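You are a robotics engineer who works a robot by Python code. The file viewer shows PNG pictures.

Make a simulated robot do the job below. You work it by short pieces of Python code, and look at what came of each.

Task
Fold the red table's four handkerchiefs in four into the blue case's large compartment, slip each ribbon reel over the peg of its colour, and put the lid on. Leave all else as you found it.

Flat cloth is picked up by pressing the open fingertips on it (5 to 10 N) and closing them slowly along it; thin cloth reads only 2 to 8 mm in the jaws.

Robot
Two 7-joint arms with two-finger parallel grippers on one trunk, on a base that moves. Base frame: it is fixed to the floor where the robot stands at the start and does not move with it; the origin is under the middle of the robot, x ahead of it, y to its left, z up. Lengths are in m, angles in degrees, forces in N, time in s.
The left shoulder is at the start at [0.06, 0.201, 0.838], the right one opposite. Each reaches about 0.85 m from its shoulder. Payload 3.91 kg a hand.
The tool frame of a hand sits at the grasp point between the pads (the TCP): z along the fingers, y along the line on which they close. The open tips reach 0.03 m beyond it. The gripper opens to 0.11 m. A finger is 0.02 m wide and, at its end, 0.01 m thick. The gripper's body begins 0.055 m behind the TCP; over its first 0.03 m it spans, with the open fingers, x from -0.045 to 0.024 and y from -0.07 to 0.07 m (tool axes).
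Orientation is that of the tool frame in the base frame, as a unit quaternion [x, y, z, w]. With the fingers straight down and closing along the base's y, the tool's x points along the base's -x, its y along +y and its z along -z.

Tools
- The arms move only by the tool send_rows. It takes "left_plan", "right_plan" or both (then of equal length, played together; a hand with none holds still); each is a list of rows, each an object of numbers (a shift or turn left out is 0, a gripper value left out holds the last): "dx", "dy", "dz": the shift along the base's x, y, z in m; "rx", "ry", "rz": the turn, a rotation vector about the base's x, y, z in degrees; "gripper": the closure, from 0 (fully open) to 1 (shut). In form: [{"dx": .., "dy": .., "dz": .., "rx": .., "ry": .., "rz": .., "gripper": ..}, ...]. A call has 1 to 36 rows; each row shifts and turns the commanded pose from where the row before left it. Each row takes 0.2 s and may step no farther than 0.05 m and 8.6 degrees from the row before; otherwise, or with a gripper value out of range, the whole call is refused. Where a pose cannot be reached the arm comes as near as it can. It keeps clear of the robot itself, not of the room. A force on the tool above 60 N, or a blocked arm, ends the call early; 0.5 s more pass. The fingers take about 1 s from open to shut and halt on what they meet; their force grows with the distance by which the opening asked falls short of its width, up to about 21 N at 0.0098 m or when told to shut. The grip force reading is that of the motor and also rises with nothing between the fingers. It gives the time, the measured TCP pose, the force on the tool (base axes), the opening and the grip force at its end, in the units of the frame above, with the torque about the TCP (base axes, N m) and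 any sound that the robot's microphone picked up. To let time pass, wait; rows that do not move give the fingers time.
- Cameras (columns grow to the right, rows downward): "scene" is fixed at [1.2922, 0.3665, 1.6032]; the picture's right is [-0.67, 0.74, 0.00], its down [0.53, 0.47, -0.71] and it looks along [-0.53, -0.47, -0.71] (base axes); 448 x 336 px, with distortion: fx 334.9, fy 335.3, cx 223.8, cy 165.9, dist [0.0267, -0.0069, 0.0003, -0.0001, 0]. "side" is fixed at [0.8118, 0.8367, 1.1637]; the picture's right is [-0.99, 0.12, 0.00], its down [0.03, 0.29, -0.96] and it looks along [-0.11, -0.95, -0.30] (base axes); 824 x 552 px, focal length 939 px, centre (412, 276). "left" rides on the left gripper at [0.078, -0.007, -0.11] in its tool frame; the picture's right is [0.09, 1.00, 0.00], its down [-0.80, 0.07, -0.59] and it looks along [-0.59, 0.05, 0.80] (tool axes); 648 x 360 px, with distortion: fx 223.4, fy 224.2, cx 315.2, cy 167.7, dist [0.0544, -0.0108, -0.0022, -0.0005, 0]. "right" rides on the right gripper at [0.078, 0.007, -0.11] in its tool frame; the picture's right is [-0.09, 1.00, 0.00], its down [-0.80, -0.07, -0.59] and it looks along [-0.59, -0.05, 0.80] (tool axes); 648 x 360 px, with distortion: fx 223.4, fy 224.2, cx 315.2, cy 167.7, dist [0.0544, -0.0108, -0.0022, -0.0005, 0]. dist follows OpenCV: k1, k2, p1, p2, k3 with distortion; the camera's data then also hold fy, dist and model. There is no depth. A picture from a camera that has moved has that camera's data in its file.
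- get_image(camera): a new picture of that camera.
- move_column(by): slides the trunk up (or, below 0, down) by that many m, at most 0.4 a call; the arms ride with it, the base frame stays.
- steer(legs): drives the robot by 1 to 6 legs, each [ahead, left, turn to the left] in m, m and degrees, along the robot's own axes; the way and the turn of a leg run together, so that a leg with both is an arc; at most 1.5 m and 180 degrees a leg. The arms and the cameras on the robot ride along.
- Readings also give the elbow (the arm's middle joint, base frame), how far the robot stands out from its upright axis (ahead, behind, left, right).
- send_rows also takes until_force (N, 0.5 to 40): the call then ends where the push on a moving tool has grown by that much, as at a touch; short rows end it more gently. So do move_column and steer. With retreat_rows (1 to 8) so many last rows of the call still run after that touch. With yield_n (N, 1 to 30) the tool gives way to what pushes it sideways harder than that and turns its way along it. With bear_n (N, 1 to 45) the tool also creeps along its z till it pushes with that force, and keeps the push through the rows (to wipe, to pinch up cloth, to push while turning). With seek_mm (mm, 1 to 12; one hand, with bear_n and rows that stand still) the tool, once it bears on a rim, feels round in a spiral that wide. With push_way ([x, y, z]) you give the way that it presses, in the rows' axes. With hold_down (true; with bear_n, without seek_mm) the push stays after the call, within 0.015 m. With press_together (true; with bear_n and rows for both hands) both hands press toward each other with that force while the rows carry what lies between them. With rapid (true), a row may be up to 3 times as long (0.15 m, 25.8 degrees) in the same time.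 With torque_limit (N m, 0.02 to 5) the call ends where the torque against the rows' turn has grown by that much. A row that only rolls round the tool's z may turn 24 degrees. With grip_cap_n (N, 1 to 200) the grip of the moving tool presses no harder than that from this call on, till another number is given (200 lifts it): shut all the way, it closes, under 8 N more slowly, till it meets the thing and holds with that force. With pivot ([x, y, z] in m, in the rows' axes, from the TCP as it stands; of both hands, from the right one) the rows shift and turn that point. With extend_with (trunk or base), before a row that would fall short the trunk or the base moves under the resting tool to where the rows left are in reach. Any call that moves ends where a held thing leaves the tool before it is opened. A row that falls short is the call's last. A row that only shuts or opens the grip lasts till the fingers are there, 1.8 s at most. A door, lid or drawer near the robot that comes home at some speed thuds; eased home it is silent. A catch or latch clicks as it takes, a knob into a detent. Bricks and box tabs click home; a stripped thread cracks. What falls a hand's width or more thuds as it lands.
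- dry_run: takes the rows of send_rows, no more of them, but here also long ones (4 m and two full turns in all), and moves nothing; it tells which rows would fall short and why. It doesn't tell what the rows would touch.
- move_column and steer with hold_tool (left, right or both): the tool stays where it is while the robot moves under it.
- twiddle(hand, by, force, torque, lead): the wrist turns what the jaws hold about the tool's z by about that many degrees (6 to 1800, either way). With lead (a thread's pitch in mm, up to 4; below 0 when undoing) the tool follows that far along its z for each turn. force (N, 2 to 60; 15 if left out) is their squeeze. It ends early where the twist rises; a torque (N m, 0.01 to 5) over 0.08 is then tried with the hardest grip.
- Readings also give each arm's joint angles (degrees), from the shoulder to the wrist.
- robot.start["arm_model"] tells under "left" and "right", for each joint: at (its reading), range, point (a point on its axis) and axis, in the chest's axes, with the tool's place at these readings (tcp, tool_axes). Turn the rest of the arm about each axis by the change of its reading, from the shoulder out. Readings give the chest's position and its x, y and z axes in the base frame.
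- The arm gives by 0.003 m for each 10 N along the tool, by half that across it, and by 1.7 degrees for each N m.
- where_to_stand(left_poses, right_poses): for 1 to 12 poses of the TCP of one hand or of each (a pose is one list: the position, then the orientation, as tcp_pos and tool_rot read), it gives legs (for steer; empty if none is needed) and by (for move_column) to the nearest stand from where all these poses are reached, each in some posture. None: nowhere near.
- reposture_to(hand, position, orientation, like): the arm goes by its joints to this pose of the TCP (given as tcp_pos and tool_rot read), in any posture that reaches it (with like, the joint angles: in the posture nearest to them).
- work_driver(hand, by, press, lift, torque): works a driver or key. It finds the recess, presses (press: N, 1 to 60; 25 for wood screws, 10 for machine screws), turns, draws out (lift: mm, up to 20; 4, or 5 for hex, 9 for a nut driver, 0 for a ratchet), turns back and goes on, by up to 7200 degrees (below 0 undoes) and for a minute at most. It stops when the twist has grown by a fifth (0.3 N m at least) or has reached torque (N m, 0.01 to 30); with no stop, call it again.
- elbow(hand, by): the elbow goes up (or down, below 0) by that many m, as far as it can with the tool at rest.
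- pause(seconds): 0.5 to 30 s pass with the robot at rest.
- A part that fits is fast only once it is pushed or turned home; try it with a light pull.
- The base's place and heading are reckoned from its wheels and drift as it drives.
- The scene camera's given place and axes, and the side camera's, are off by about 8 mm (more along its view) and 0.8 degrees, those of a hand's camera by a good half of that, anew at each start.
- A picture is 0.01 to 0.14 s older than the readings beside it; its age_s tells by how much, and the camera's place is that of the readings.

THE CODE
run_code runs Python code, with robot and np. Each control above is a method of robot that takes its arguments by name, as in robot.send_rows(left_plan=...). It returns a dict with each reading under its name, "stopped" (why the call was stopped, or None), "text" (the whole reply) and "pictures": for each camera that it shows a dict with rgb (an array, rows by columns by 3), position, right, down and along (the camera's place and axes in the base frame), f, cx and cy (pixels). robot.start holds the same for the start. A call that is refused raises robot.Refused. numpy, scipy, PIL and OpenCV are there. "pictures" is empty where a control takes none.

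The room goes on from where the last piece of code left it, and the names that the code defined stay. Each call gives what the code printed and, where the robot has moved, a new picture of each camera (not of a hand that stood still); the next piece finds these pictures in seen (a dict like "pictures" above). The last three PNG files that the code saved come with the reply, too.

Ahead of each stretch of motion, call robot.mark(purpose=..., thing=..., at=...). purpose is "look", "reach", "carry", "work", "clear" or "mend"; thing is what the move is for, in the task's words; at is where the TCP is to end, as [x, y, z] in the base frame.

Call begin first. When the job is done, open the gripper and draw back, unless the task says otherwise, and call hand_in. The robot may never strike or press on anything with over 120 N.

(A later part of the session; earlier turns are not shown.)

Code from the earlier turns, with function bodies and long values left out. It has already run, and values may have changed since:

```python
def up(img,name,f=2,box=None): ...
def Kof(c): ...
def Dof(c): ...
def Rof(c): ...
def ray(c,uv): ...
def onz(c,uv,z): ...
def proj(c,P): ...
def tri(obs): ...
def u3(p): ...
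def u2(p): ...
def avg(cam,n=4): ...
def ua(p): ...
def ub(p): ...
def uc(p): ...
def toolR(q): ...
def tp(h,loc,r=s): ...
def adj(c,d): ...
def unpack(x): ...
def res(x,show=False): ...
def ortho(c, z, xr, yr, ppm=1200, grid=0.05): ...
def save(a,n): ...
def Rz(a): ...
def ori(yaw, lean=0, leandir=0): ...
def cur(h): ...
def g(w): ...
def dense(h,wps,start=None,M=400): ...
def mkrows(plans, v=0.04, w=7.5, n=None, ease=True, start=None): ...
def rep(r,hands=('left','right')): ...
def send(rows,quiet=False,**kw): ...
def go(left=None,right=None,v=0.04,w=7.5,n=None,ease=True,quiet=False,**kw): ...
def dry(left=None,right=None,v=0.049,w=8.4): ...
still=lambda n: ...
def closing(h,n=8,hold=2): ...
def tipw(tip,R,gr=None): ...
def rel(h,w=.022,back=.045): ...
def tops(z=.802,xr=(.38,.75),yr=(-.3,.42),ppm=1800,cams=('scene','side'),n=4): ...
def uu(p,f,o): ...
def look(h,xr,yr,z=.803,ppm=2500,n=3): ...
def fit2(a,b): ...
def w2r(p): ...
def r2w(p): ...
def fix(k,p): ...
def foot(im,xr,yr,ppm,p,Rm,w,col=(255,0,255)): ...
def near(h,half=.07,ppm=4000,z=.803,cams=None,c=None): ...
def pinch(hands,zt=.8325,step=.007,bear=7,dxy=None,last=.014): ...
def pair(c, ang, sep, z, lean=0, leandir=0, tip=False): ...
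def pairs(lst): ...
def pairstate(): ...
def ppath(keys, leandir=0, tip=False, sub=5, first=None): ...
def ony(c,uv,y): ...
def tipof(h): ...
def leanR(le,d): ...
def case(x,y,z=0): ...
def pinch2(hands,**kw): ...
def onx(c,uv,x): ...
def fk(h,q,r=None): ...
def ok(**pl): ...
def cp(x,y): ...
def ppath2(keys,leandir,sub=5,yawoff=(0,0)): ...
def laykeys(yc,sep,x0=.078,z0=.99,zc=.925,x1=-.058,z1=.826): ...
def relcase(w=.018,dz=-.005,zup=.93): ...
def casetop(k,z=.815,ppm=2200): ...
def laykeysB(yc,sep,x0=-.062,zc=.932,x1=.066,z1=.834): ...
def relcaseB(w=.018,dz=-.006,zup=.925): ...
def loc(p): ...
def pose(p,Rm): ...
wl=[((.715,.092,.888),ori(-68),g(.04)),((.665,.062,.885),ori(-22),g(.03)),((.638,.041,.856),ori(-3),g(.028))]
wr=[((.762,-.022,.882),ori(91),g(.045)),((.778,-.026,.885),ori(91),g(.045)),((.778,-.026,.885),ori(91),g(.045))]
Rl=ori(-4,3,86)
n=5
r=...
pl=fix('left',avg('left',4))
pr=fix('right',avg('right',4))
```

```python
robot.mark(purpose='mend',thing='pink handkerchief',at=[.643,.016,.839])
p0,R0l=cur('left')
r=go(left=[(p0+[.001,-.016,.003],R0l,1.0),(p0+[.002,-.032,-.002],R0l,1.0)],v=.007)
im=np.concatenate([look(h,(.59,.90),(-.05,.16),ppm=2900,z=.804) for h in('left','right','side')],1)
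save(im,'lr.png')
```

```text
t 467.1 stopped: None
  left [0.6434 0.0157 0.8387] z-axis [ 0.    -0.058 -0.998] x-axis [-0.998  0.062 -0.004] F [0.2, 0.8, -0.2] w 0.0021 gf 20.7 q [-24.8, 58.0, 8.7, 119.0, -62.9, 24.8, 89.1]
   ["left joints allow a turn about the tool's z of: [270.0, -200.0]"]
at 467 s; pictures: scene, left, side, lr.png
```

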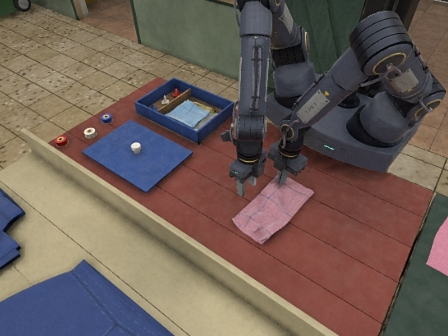

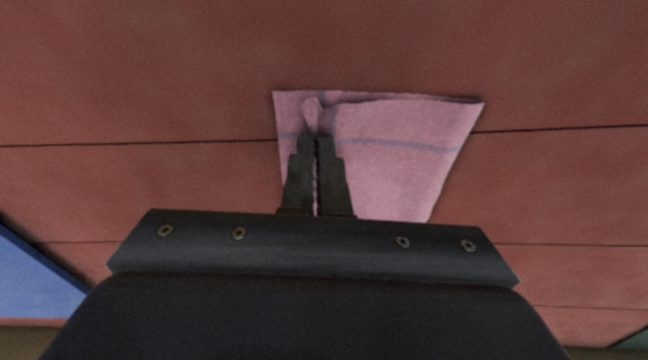

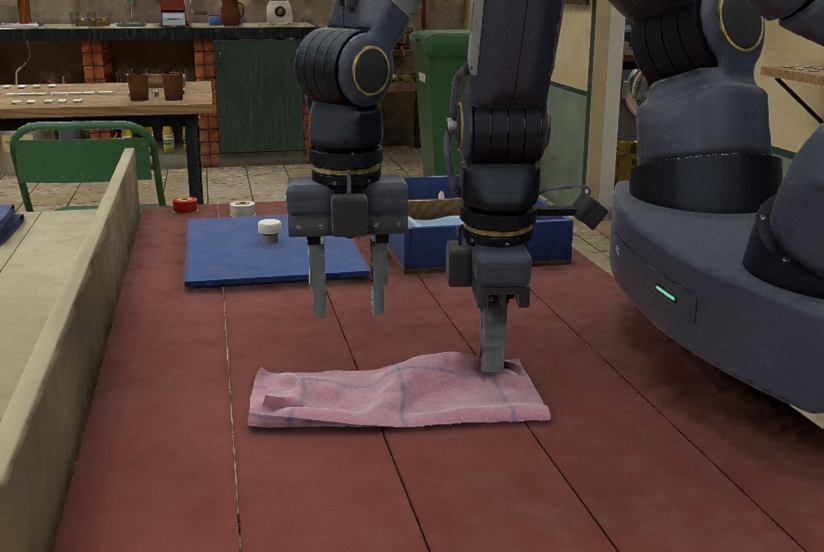

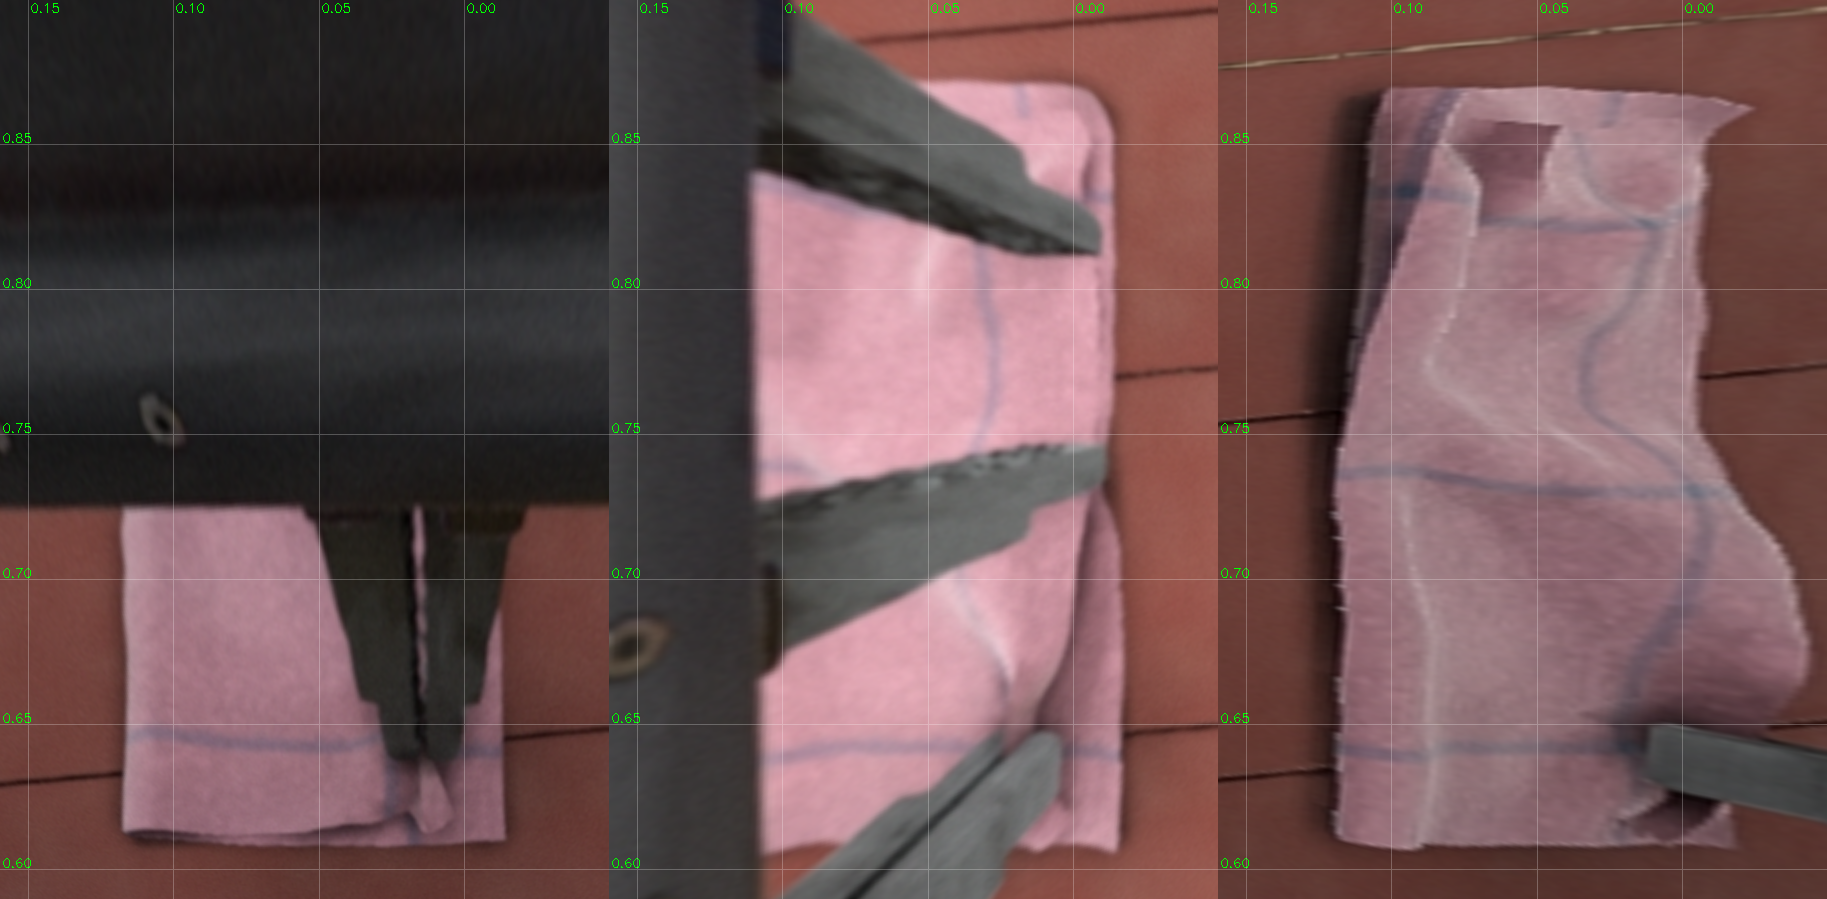

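```python
robot.mark(purpose='mend',thing='pink handkerchief',at=[.645,.028,.838])
p0,R0l=cur('left')
r=go(left=[(p0+[.0015,.012,-.001],R0l,1.0)],v=.005)
im=np.concatenate([look(h,(.59,.90),(-.05,.16),ppm=2900,z=.804) for h in('left','right','side')],1)
save(im,'lr.png')
pr=avg('right',4); up(pr['rgb'][100:225,190:540],'r.png',5)
```

```text
t 468.3 stopped: None
  left [0.6442 0.0277 0.8382] z-axis [ 0.002 -0.058 -0.998] x-axis [-0.998  0.062 -0.006] F [0.4, 0.7, -0.3] w 0.0021 gf 20.6 q [-23.9, 57.1, 7.5, 120.3, -63.9, 23.6, 88.6]
   ["left joints allow a turn about the tool's z of: [270.0, -200.0]"]
at 468 s; pictures: scene, left, side, lr.png, r.png
```

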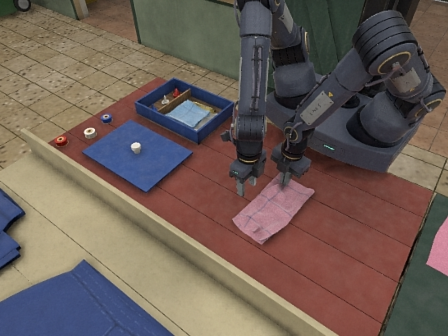

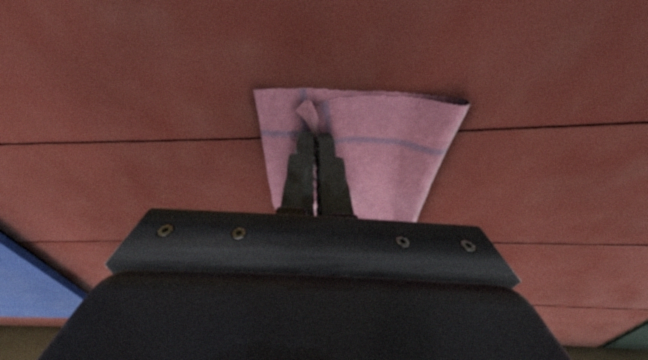

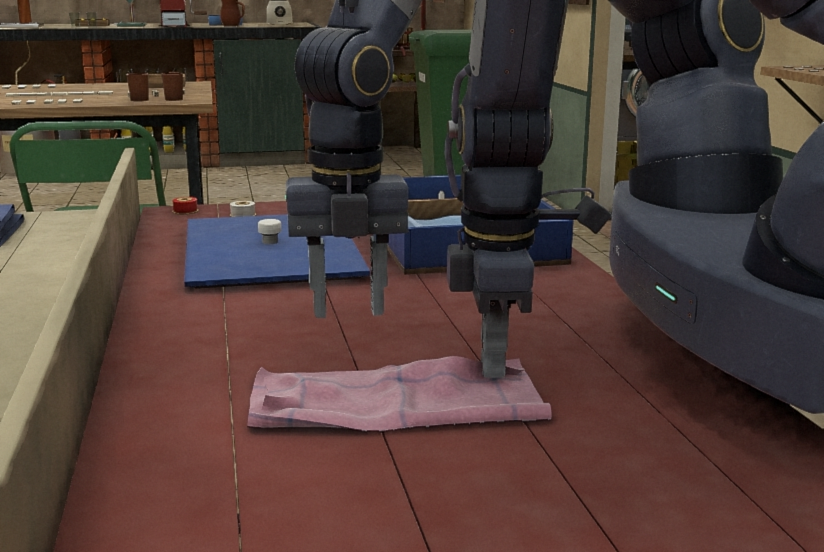

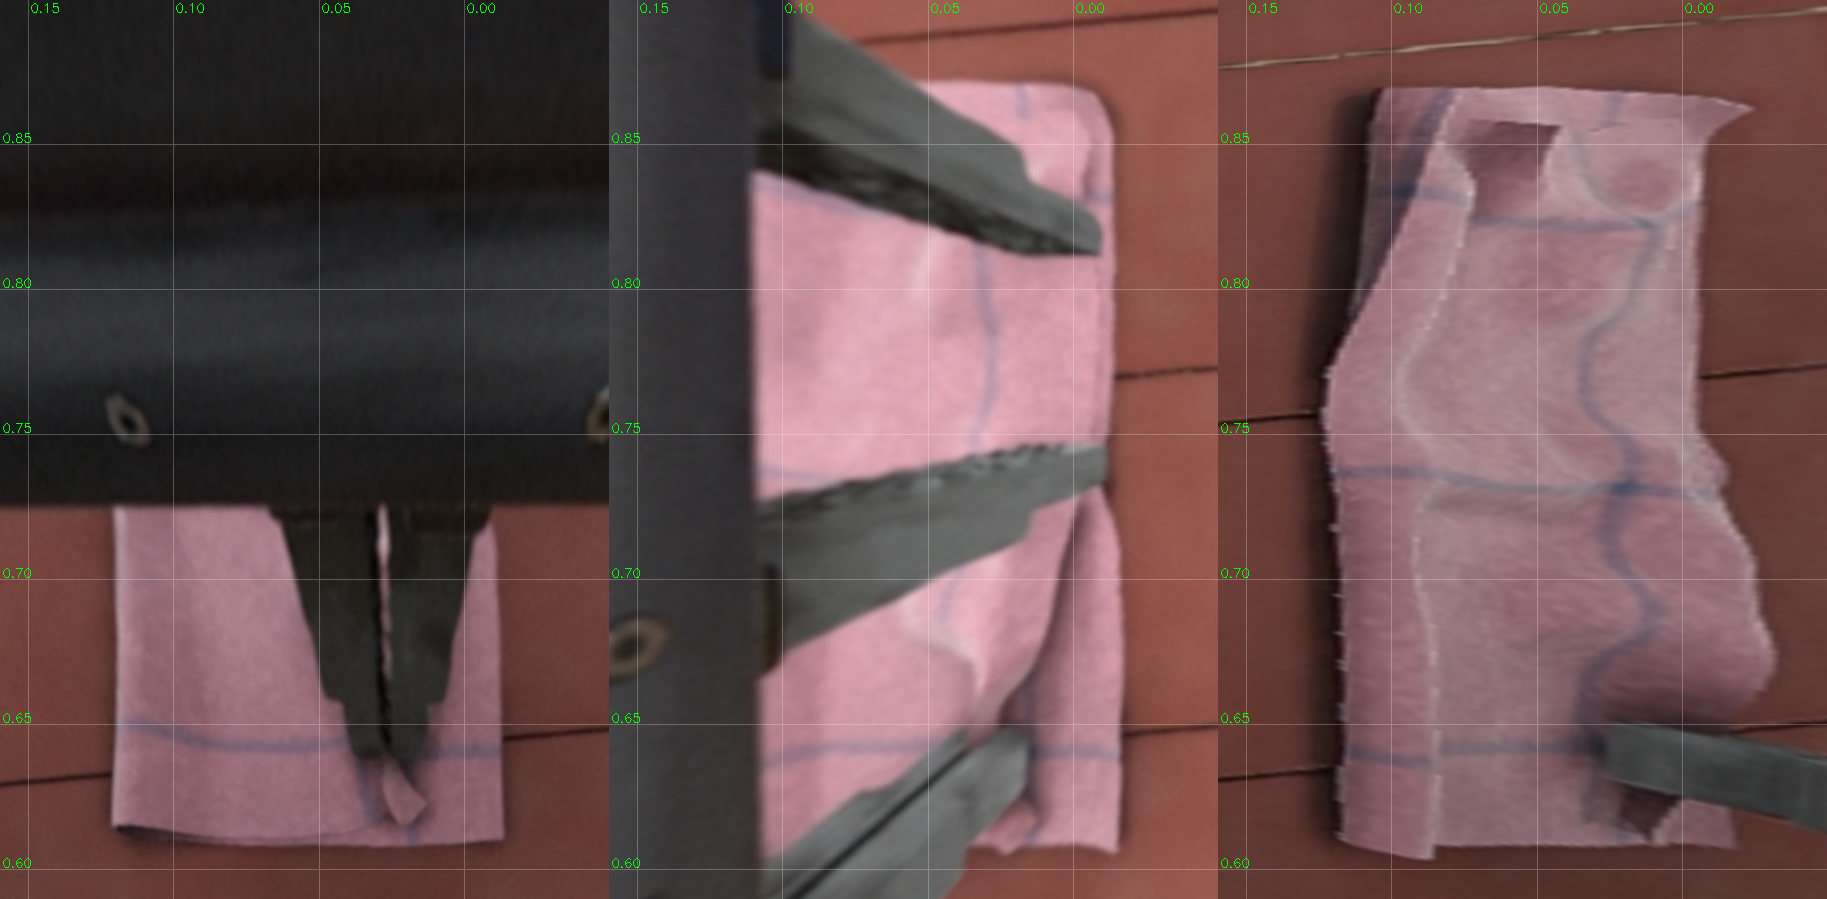

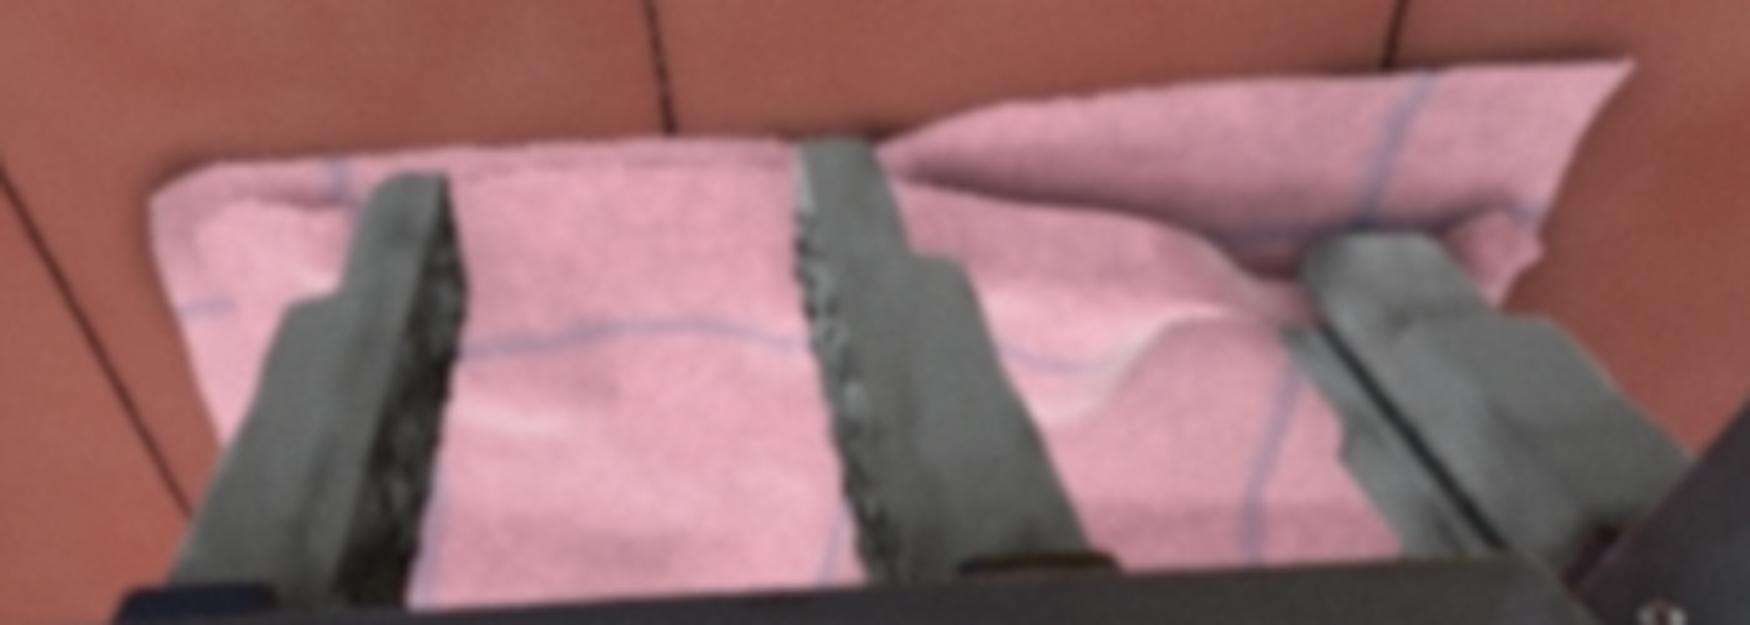

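```python
p0,R0l=cur('left')
robot.mark(purpose='mend',thing='pink handkerchief',at=[.644,-.004,.835])
r=go(left=[(p0+[0,-.005,-.003],R0l,1.0)],v=.006,ease=False,quiet=True)
r=send({'left':[dict(gripper=g(.014),dy=-.005),dict(dy=-.007),dict(dy=-.008),dict(dy=-.006)]},quiet=True)
p0,_=cur('left')
wl=[(p0+[0,-.001,.016],R0l,g(.016)),((.655,.035,.885),ori(-22),g(.03)),((.705,.085,.885),ori(-68),g(.042)),((.7385,.097,.86),ori(-90),g(.045))]
wr=[((.778,-.026,.885),ori(91),g(.045)),((.778,-.026,.885),ori(91),g(.045)),((.765,-.026,.875),ori(91),g(.045)),((.740,-.019,.846),ori(91),g(.045))]
if ok(left=wl,right=wr):
    robot.mark(purpose='reach',thing='pink handkerchief',at=[.740,-.019,.846])
    r=go(left=wl,right=wr,v=.025)
    im=np.concatenate([look(h,(.59,.90),(-.05,.16),ppm=2900,z=.804) for h in('left','right','side')],1)
    save(im,'lr.png')
    im=near('right',.045,9000,z=.803); a=np.clip((im.astype(float)-110)*2.6,0,255).astype(np.uint8)
    save(np.concatenate([im,a],1),'n.png')
    pr=avg('right',4); up(pr['rgb'][100:225,140:520],'r.png',4.6)
```

```text
every row is in reach
t 473.4 stopped: None
  left [0.7377 0.0977 0.8603] z-axis [-0.003  0.    -1.   ] x-axis [ 0.003  1.    -0.   ] F [0.3, 0.7, 0.2] w 0.0441 gf 0.0 q [5.3, 55.9, 27.9, 109.6, -66.8, 47.2, -17.9]
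  right [ 0.7399 -0.0186  0.8461] z-axis [ 0. -0. -1.] x-axis [ 0.02 -1.    0.  ] F [-0.1, 0.0, 0.0] w 0.0444 gf 0.1 q [-28.9, 56.7, -11.0, 106.2, -21.2, 26.8, -49.7]
   ["left joints allow a turn about the tool's z of: [150.0, -140.0]", "right joints allow a turn about the tool's z of: [290.0, -160.0]"]
at 473 s; pictures: scene, right, left, side, lr.png, n.png, r.png
```

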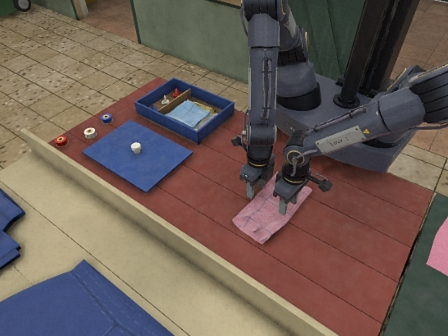

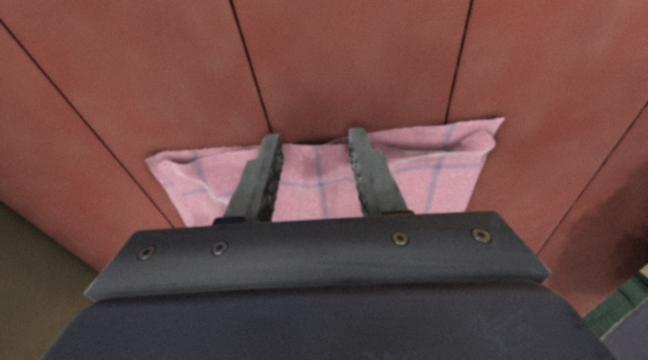

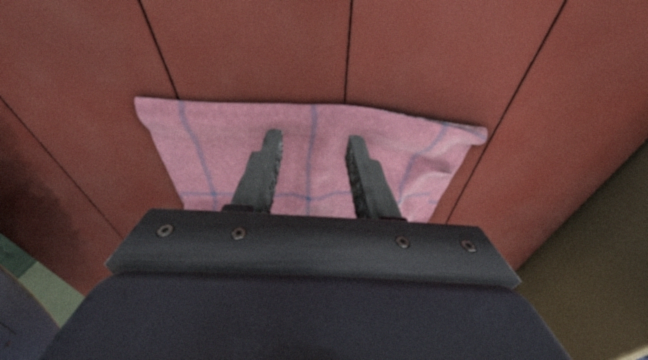

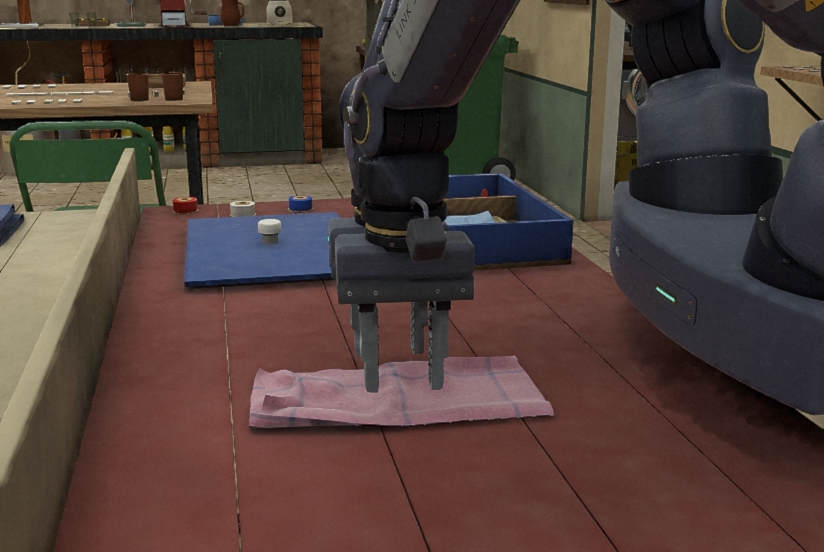

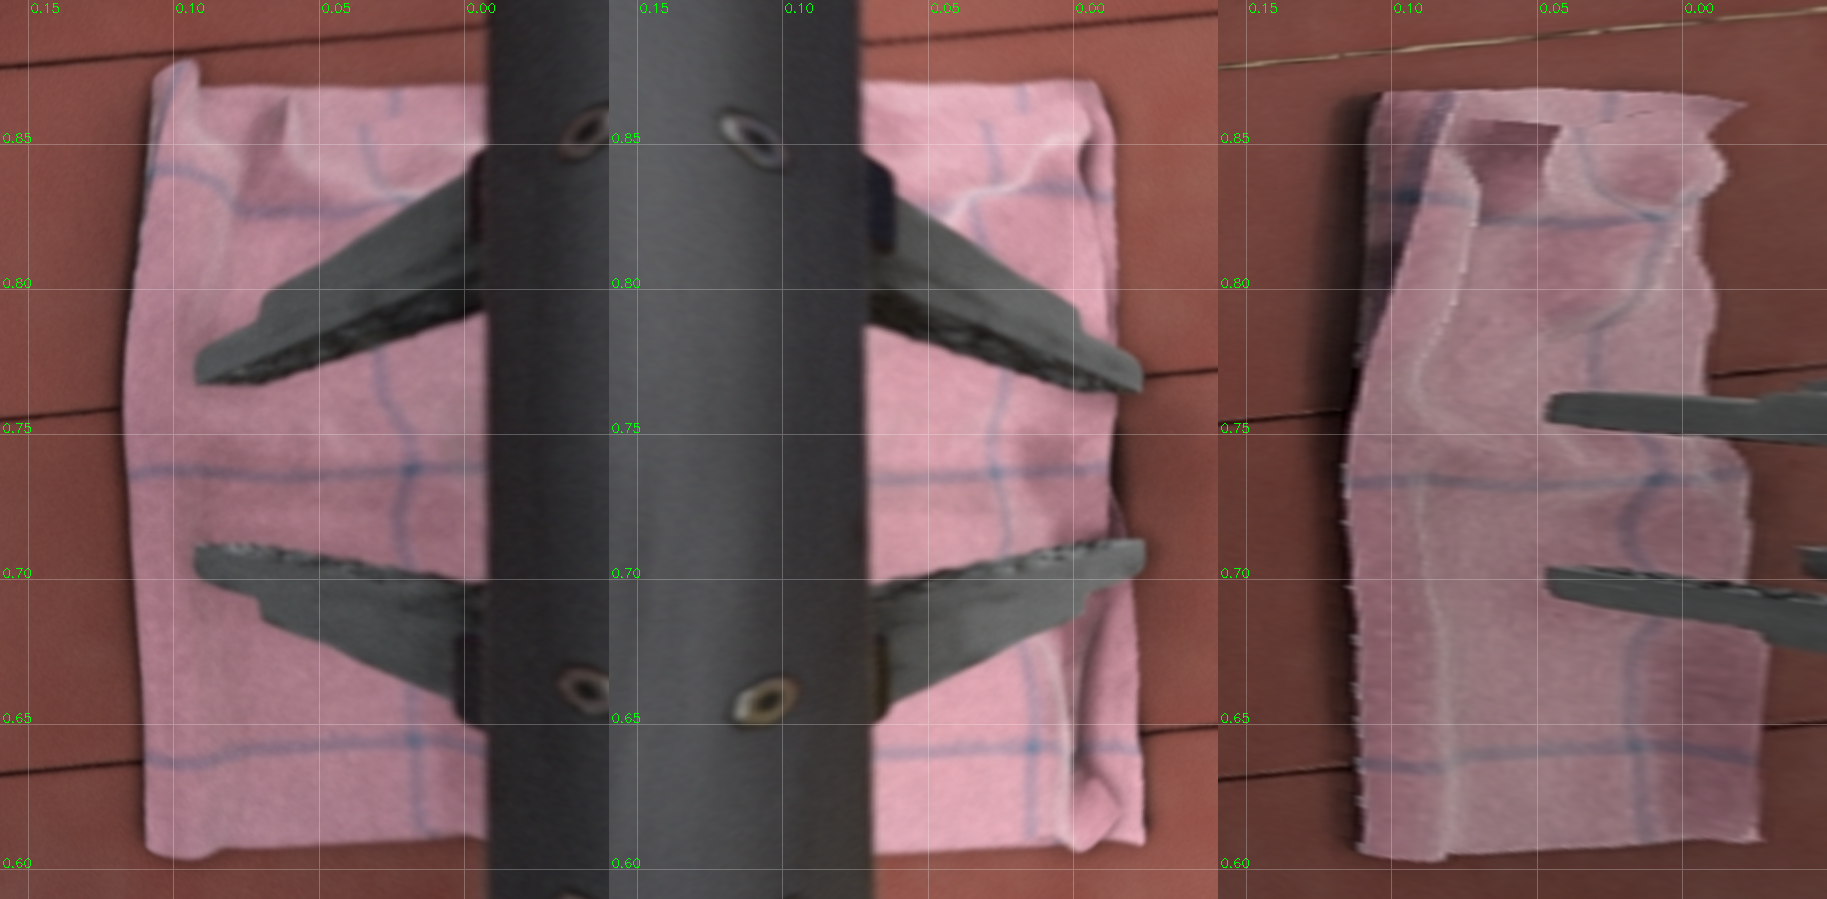

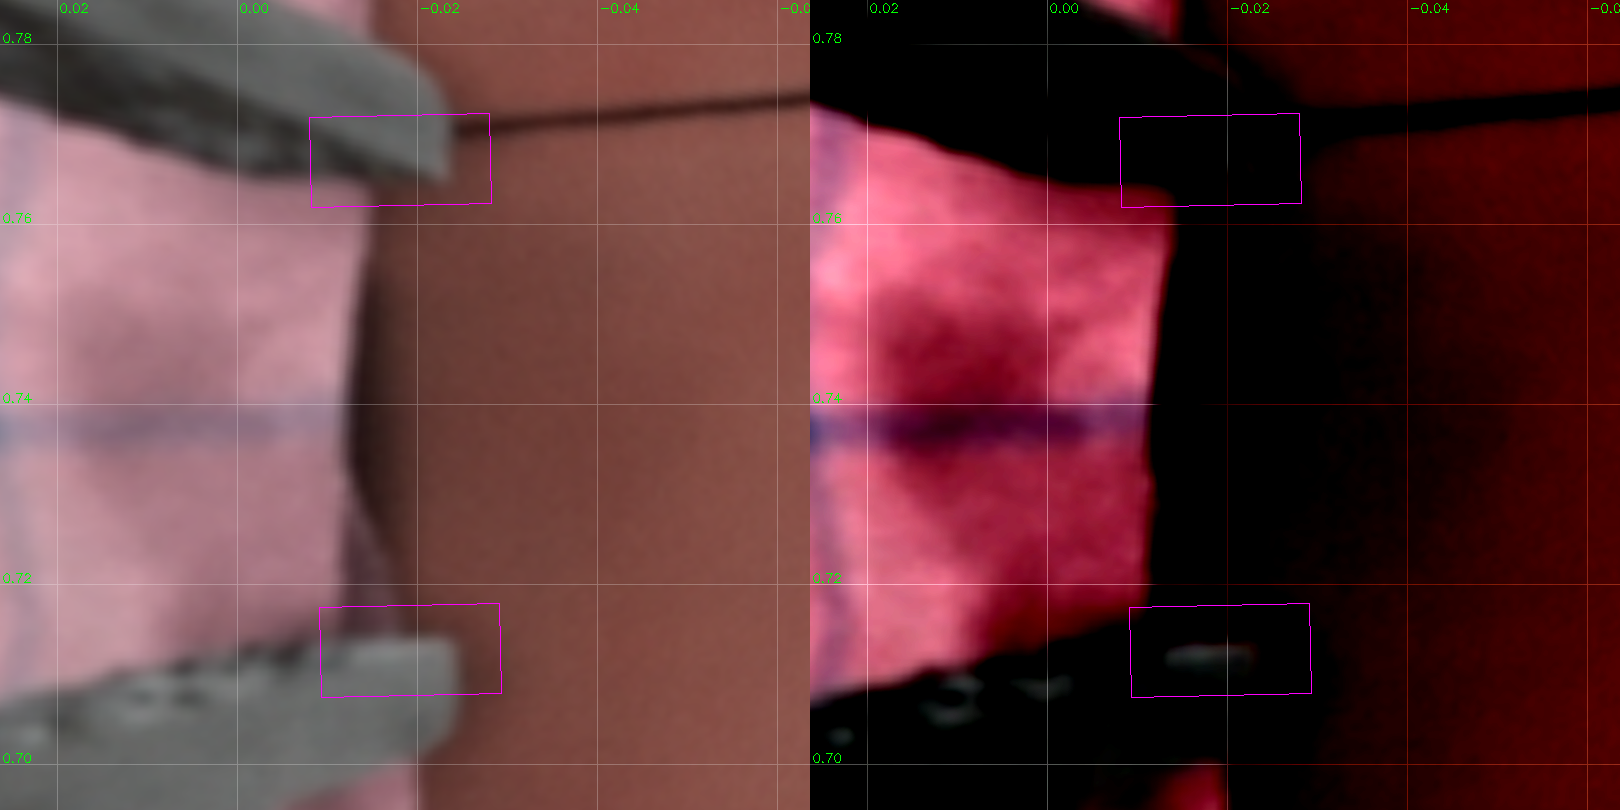

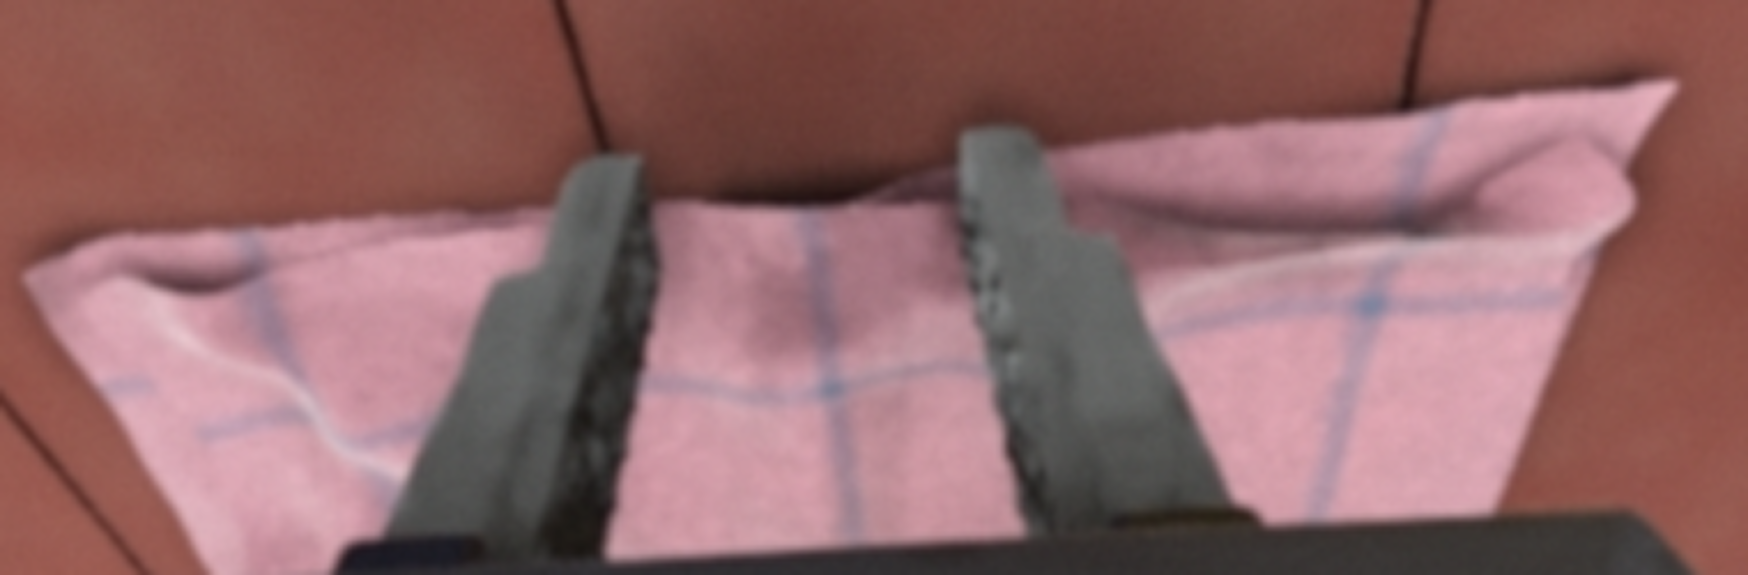

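```python
robot.mark(purpose='work',thing='pink handkerchief',at=[.738,.092,.832])
r=go(left=[((.738,.092,.838),ori(-90),g(.036))],v=.014,ease=False,quiet=True)
r=pinch(['left'],zt=.832,step=.007)
if r['left_grasp_force']<10:
    r=send({'left':[dict(gripper=g(max(.007,r['left_gripper_width']+.003))),dict(gripper=1.0),dict(gripper=1.0)]})
im=np.concatenate([look(h,(.59,.90),(-.05,.16),ppm=2900,z=.804) for h in('left','right','side')],1)
save(im,'lr.png')
```

```text
t 477.4 stopped: None
  left [0.7382 0.0914 0.8315] z-axis [ 0.001  0.001 -1.   ] x-axis [-0.003  1.     0.001] F [0.4, 0.5, 7.0] w 0.0021 gf 20.8 q [3.7, 60.1, 24.7, 108.1, -70.4, 44.3, -14.7]
   ["left joints allow a turn about the tool's z of: [160.0, -290.0]"]
at 477 s; pictures: scene, left, side, lr.png
```

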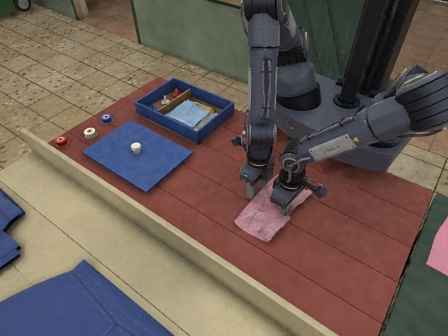

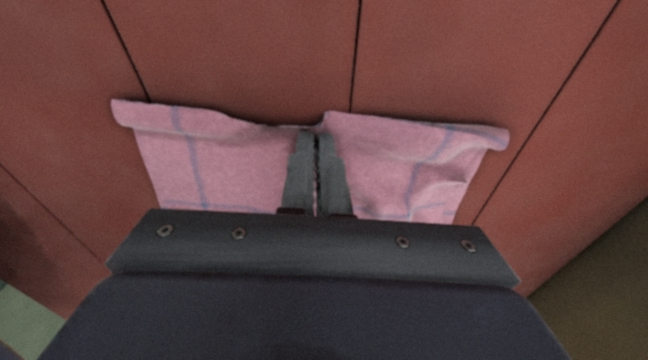

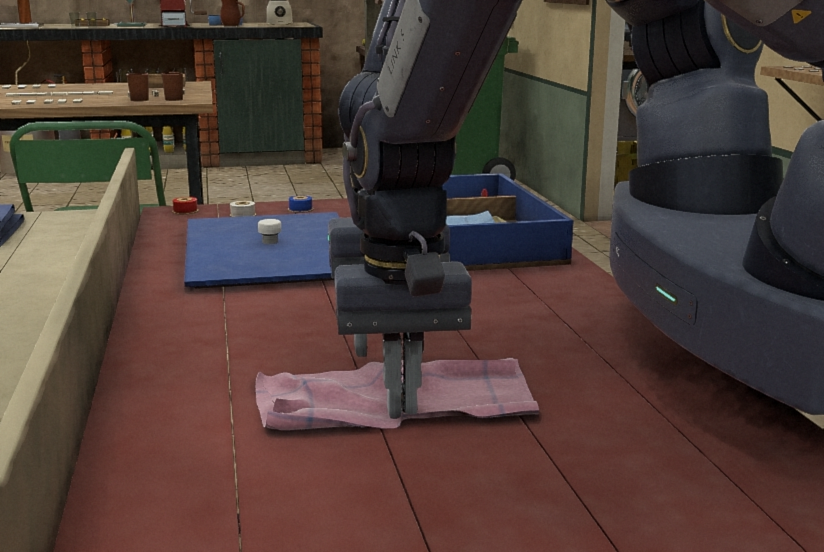

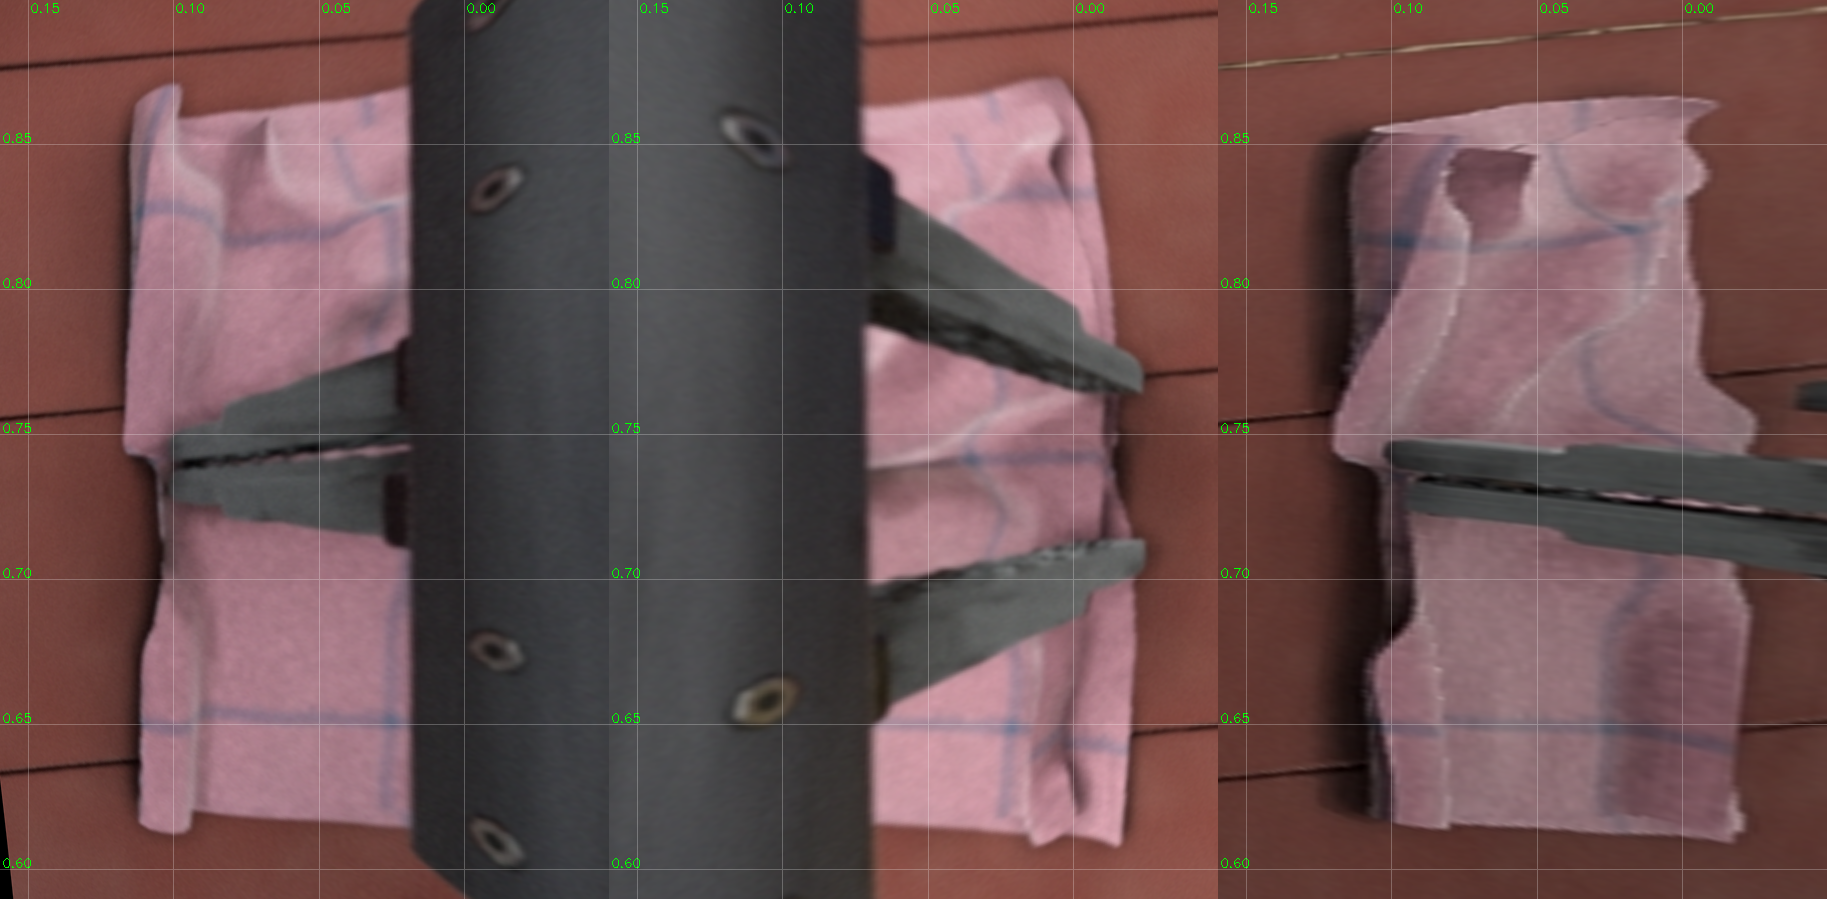

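```python
robot.mark(purpose='work',thing='pink handkerchief',at=[.738,.104,.84])
p0,R0l=cur('left')
r=go(left=[(p0+[0,.002,.006],R0l,1.0),(p0+[0,.0125,.008],R0l,1.0)],v=.005)
im=np.concatenate([look(h,(.59,.90),(-.05,.16),ppm=2900,z=.804) for h in('left','right','side')],1)
save(im,'lr.png')
save(near('right',.045,9000,z=.803),'n.png')
pr=avg('right',4); up(pr['rgb'][100:225,140:520],'r.png',4.6)
```

```text
t 479.3 stopped: None
  left [0.7381 0.1045 0.8368] z-axis [-0.     0.003 -1.   ] x-axis [-0.003  1.     0.003] F [0.0, 0.6, -0.3] w 0.0021 gf 21.1 q [5.3, 58.3, 24.8, 109.3, -69.7, 44.2, -16.4]
   ["left joints allow a turn about the tool's z of: [160.0, -290.0]"]
at 479 s; pictures: scene, left, side, lr.png, n.png, r.png
```

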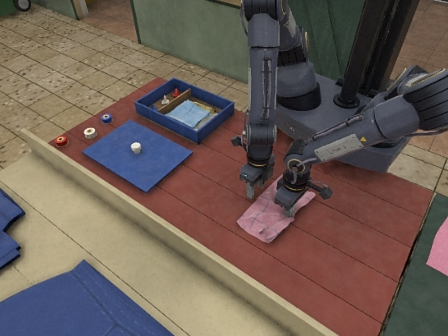

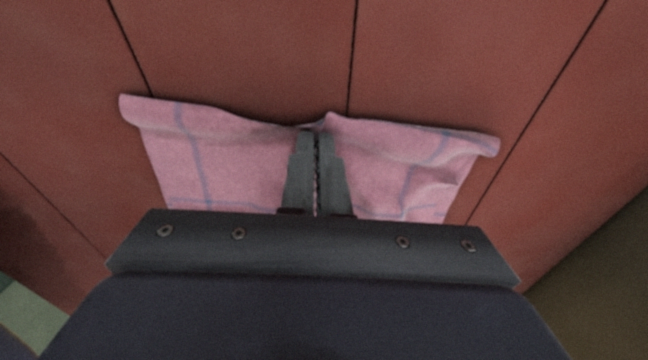

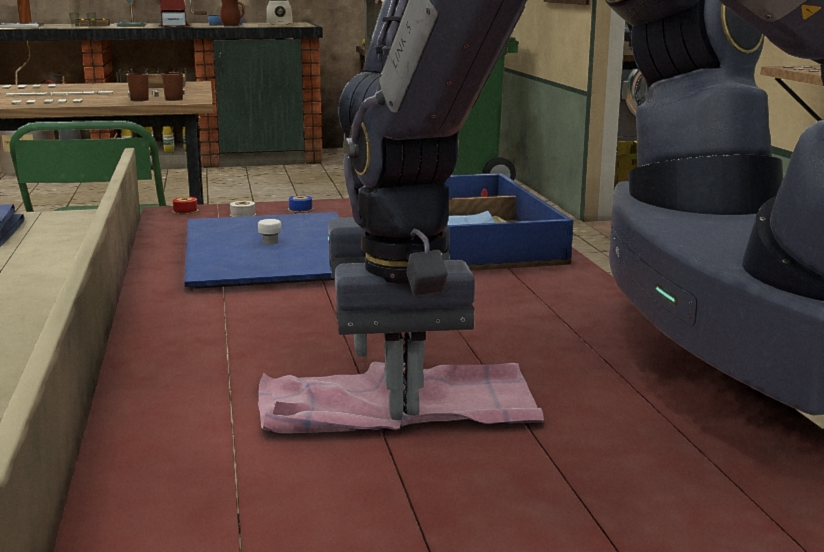

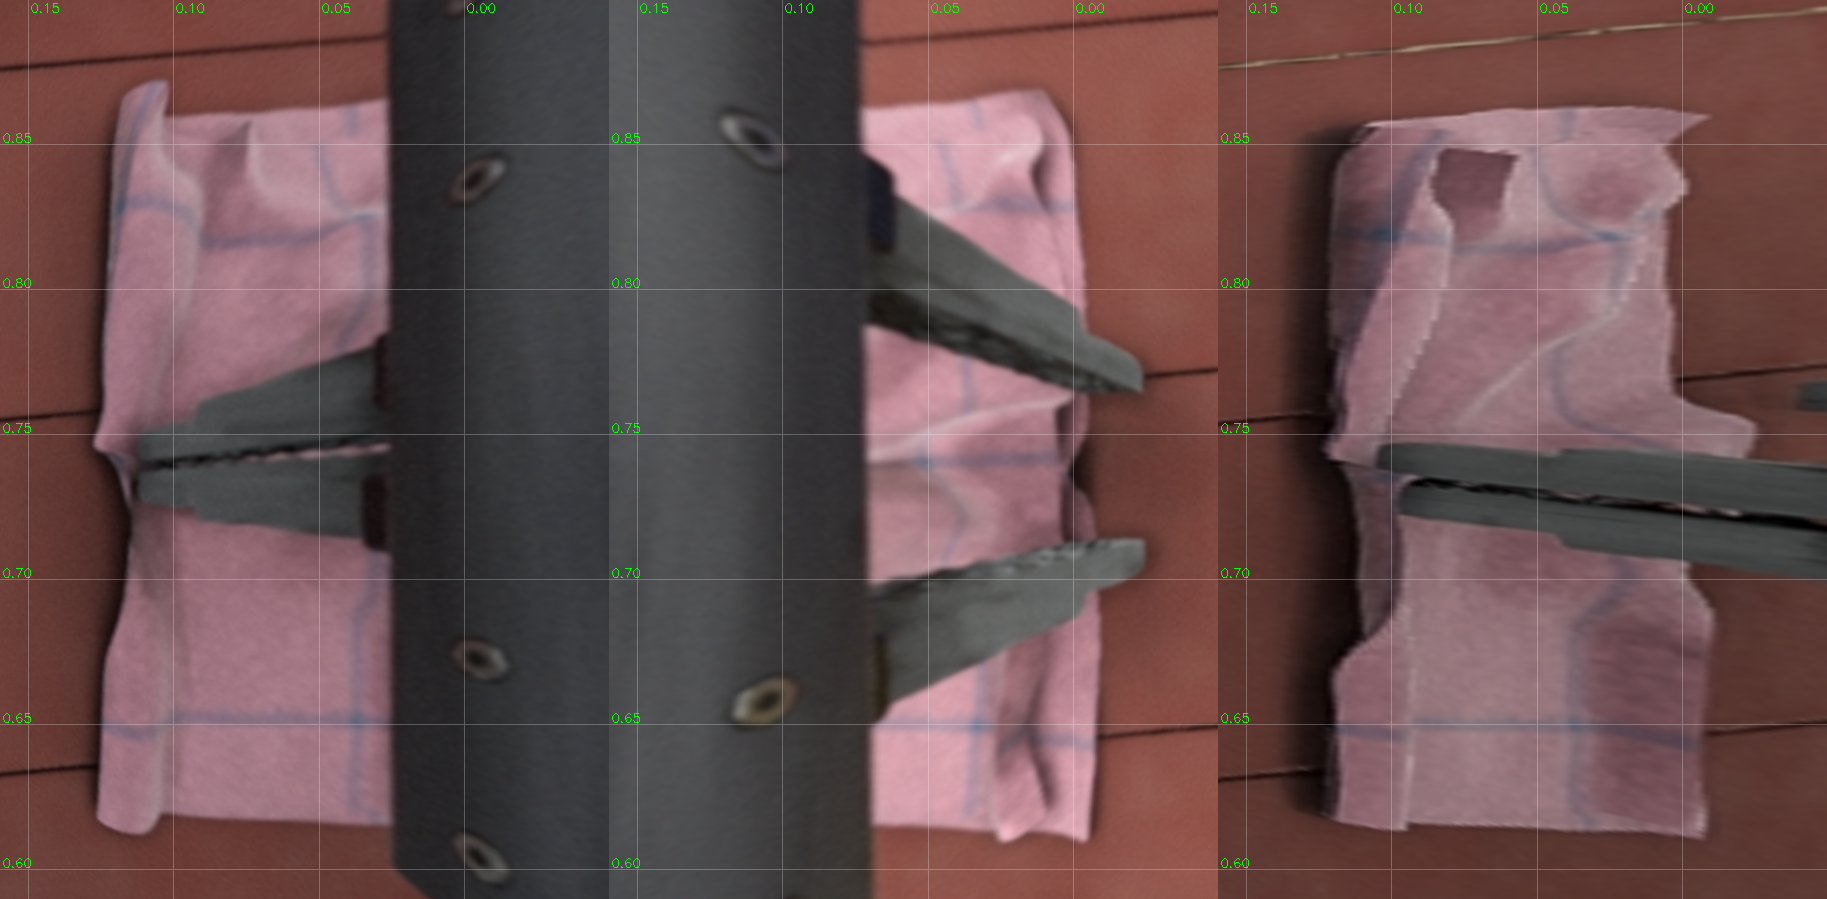

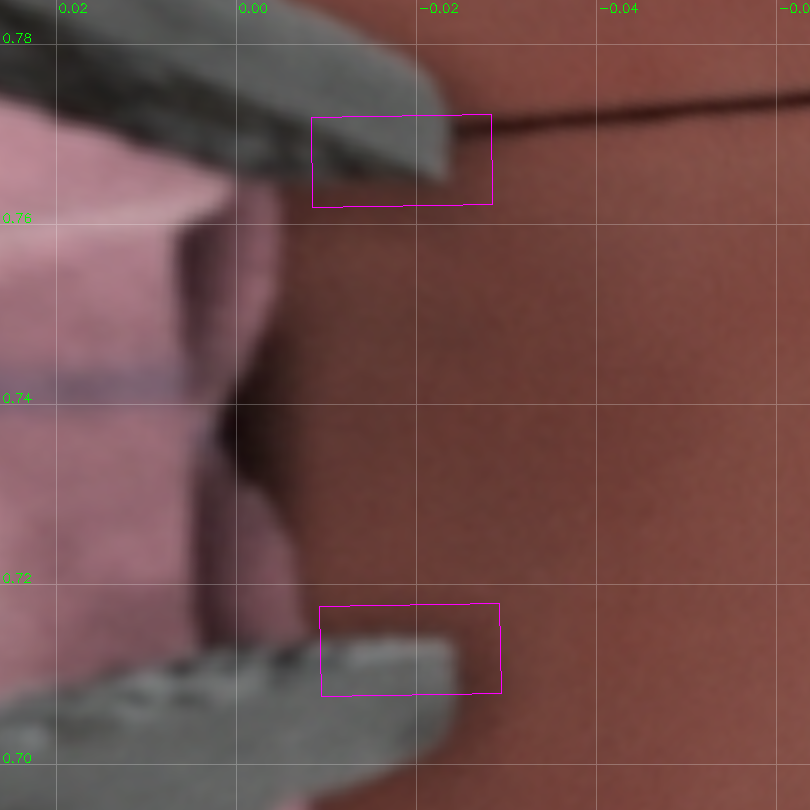

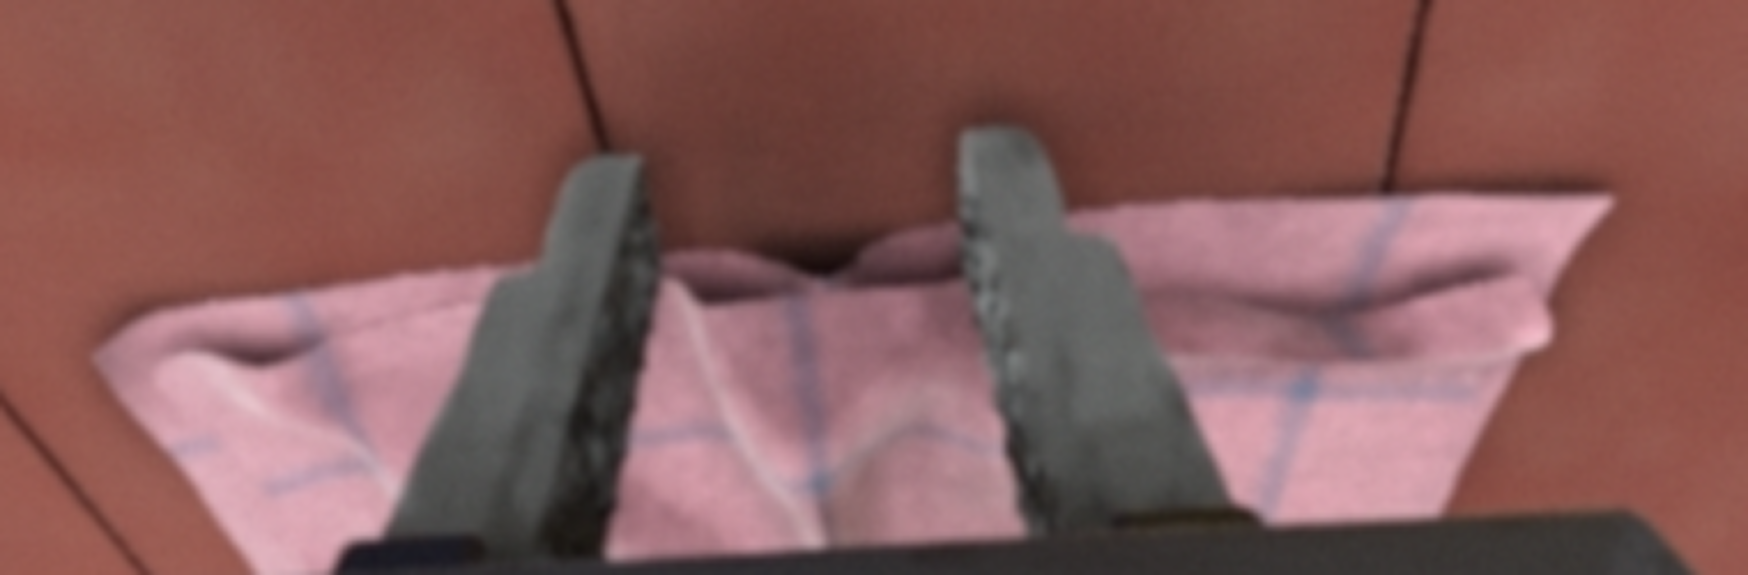

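```python
robot.mark(purpose='reach',thing='pink handkerchief',at=[.736,-.006,.836])
Rr=ori(92)
r=go(right=[((.7368,-.0225,.8385),Rr,g(.026)),((.7365,-.018,.8362),Rr,g(.026)),((.736,-.006,.8362),Rr,g(.026))],v=.005)
save(near('right',.045,9000,z=.803),'n.png')
pr=avg('right',4); up(pr['rgb'][100:225,220:420],'r.png',8)
```

```text
t 481.0 stopped: None
  right [ 0.7352 -0.0062  0.8363] z-axis [ 0.001  0.001 -1.   ] x-axis [ 0.031 -1.    -0.001] F [-0.2, 0.1, -0.2] w 0.0261 gf 0.0 q [-30.2, 58.8, -10.9, 105.7, -21.2, 25.5, -48.5]
   ["right joints allow a turn about the tool's z of: [150.0, -150.0]"]
at 481 s; pictures: scene, right, side, n.png, r.png
```

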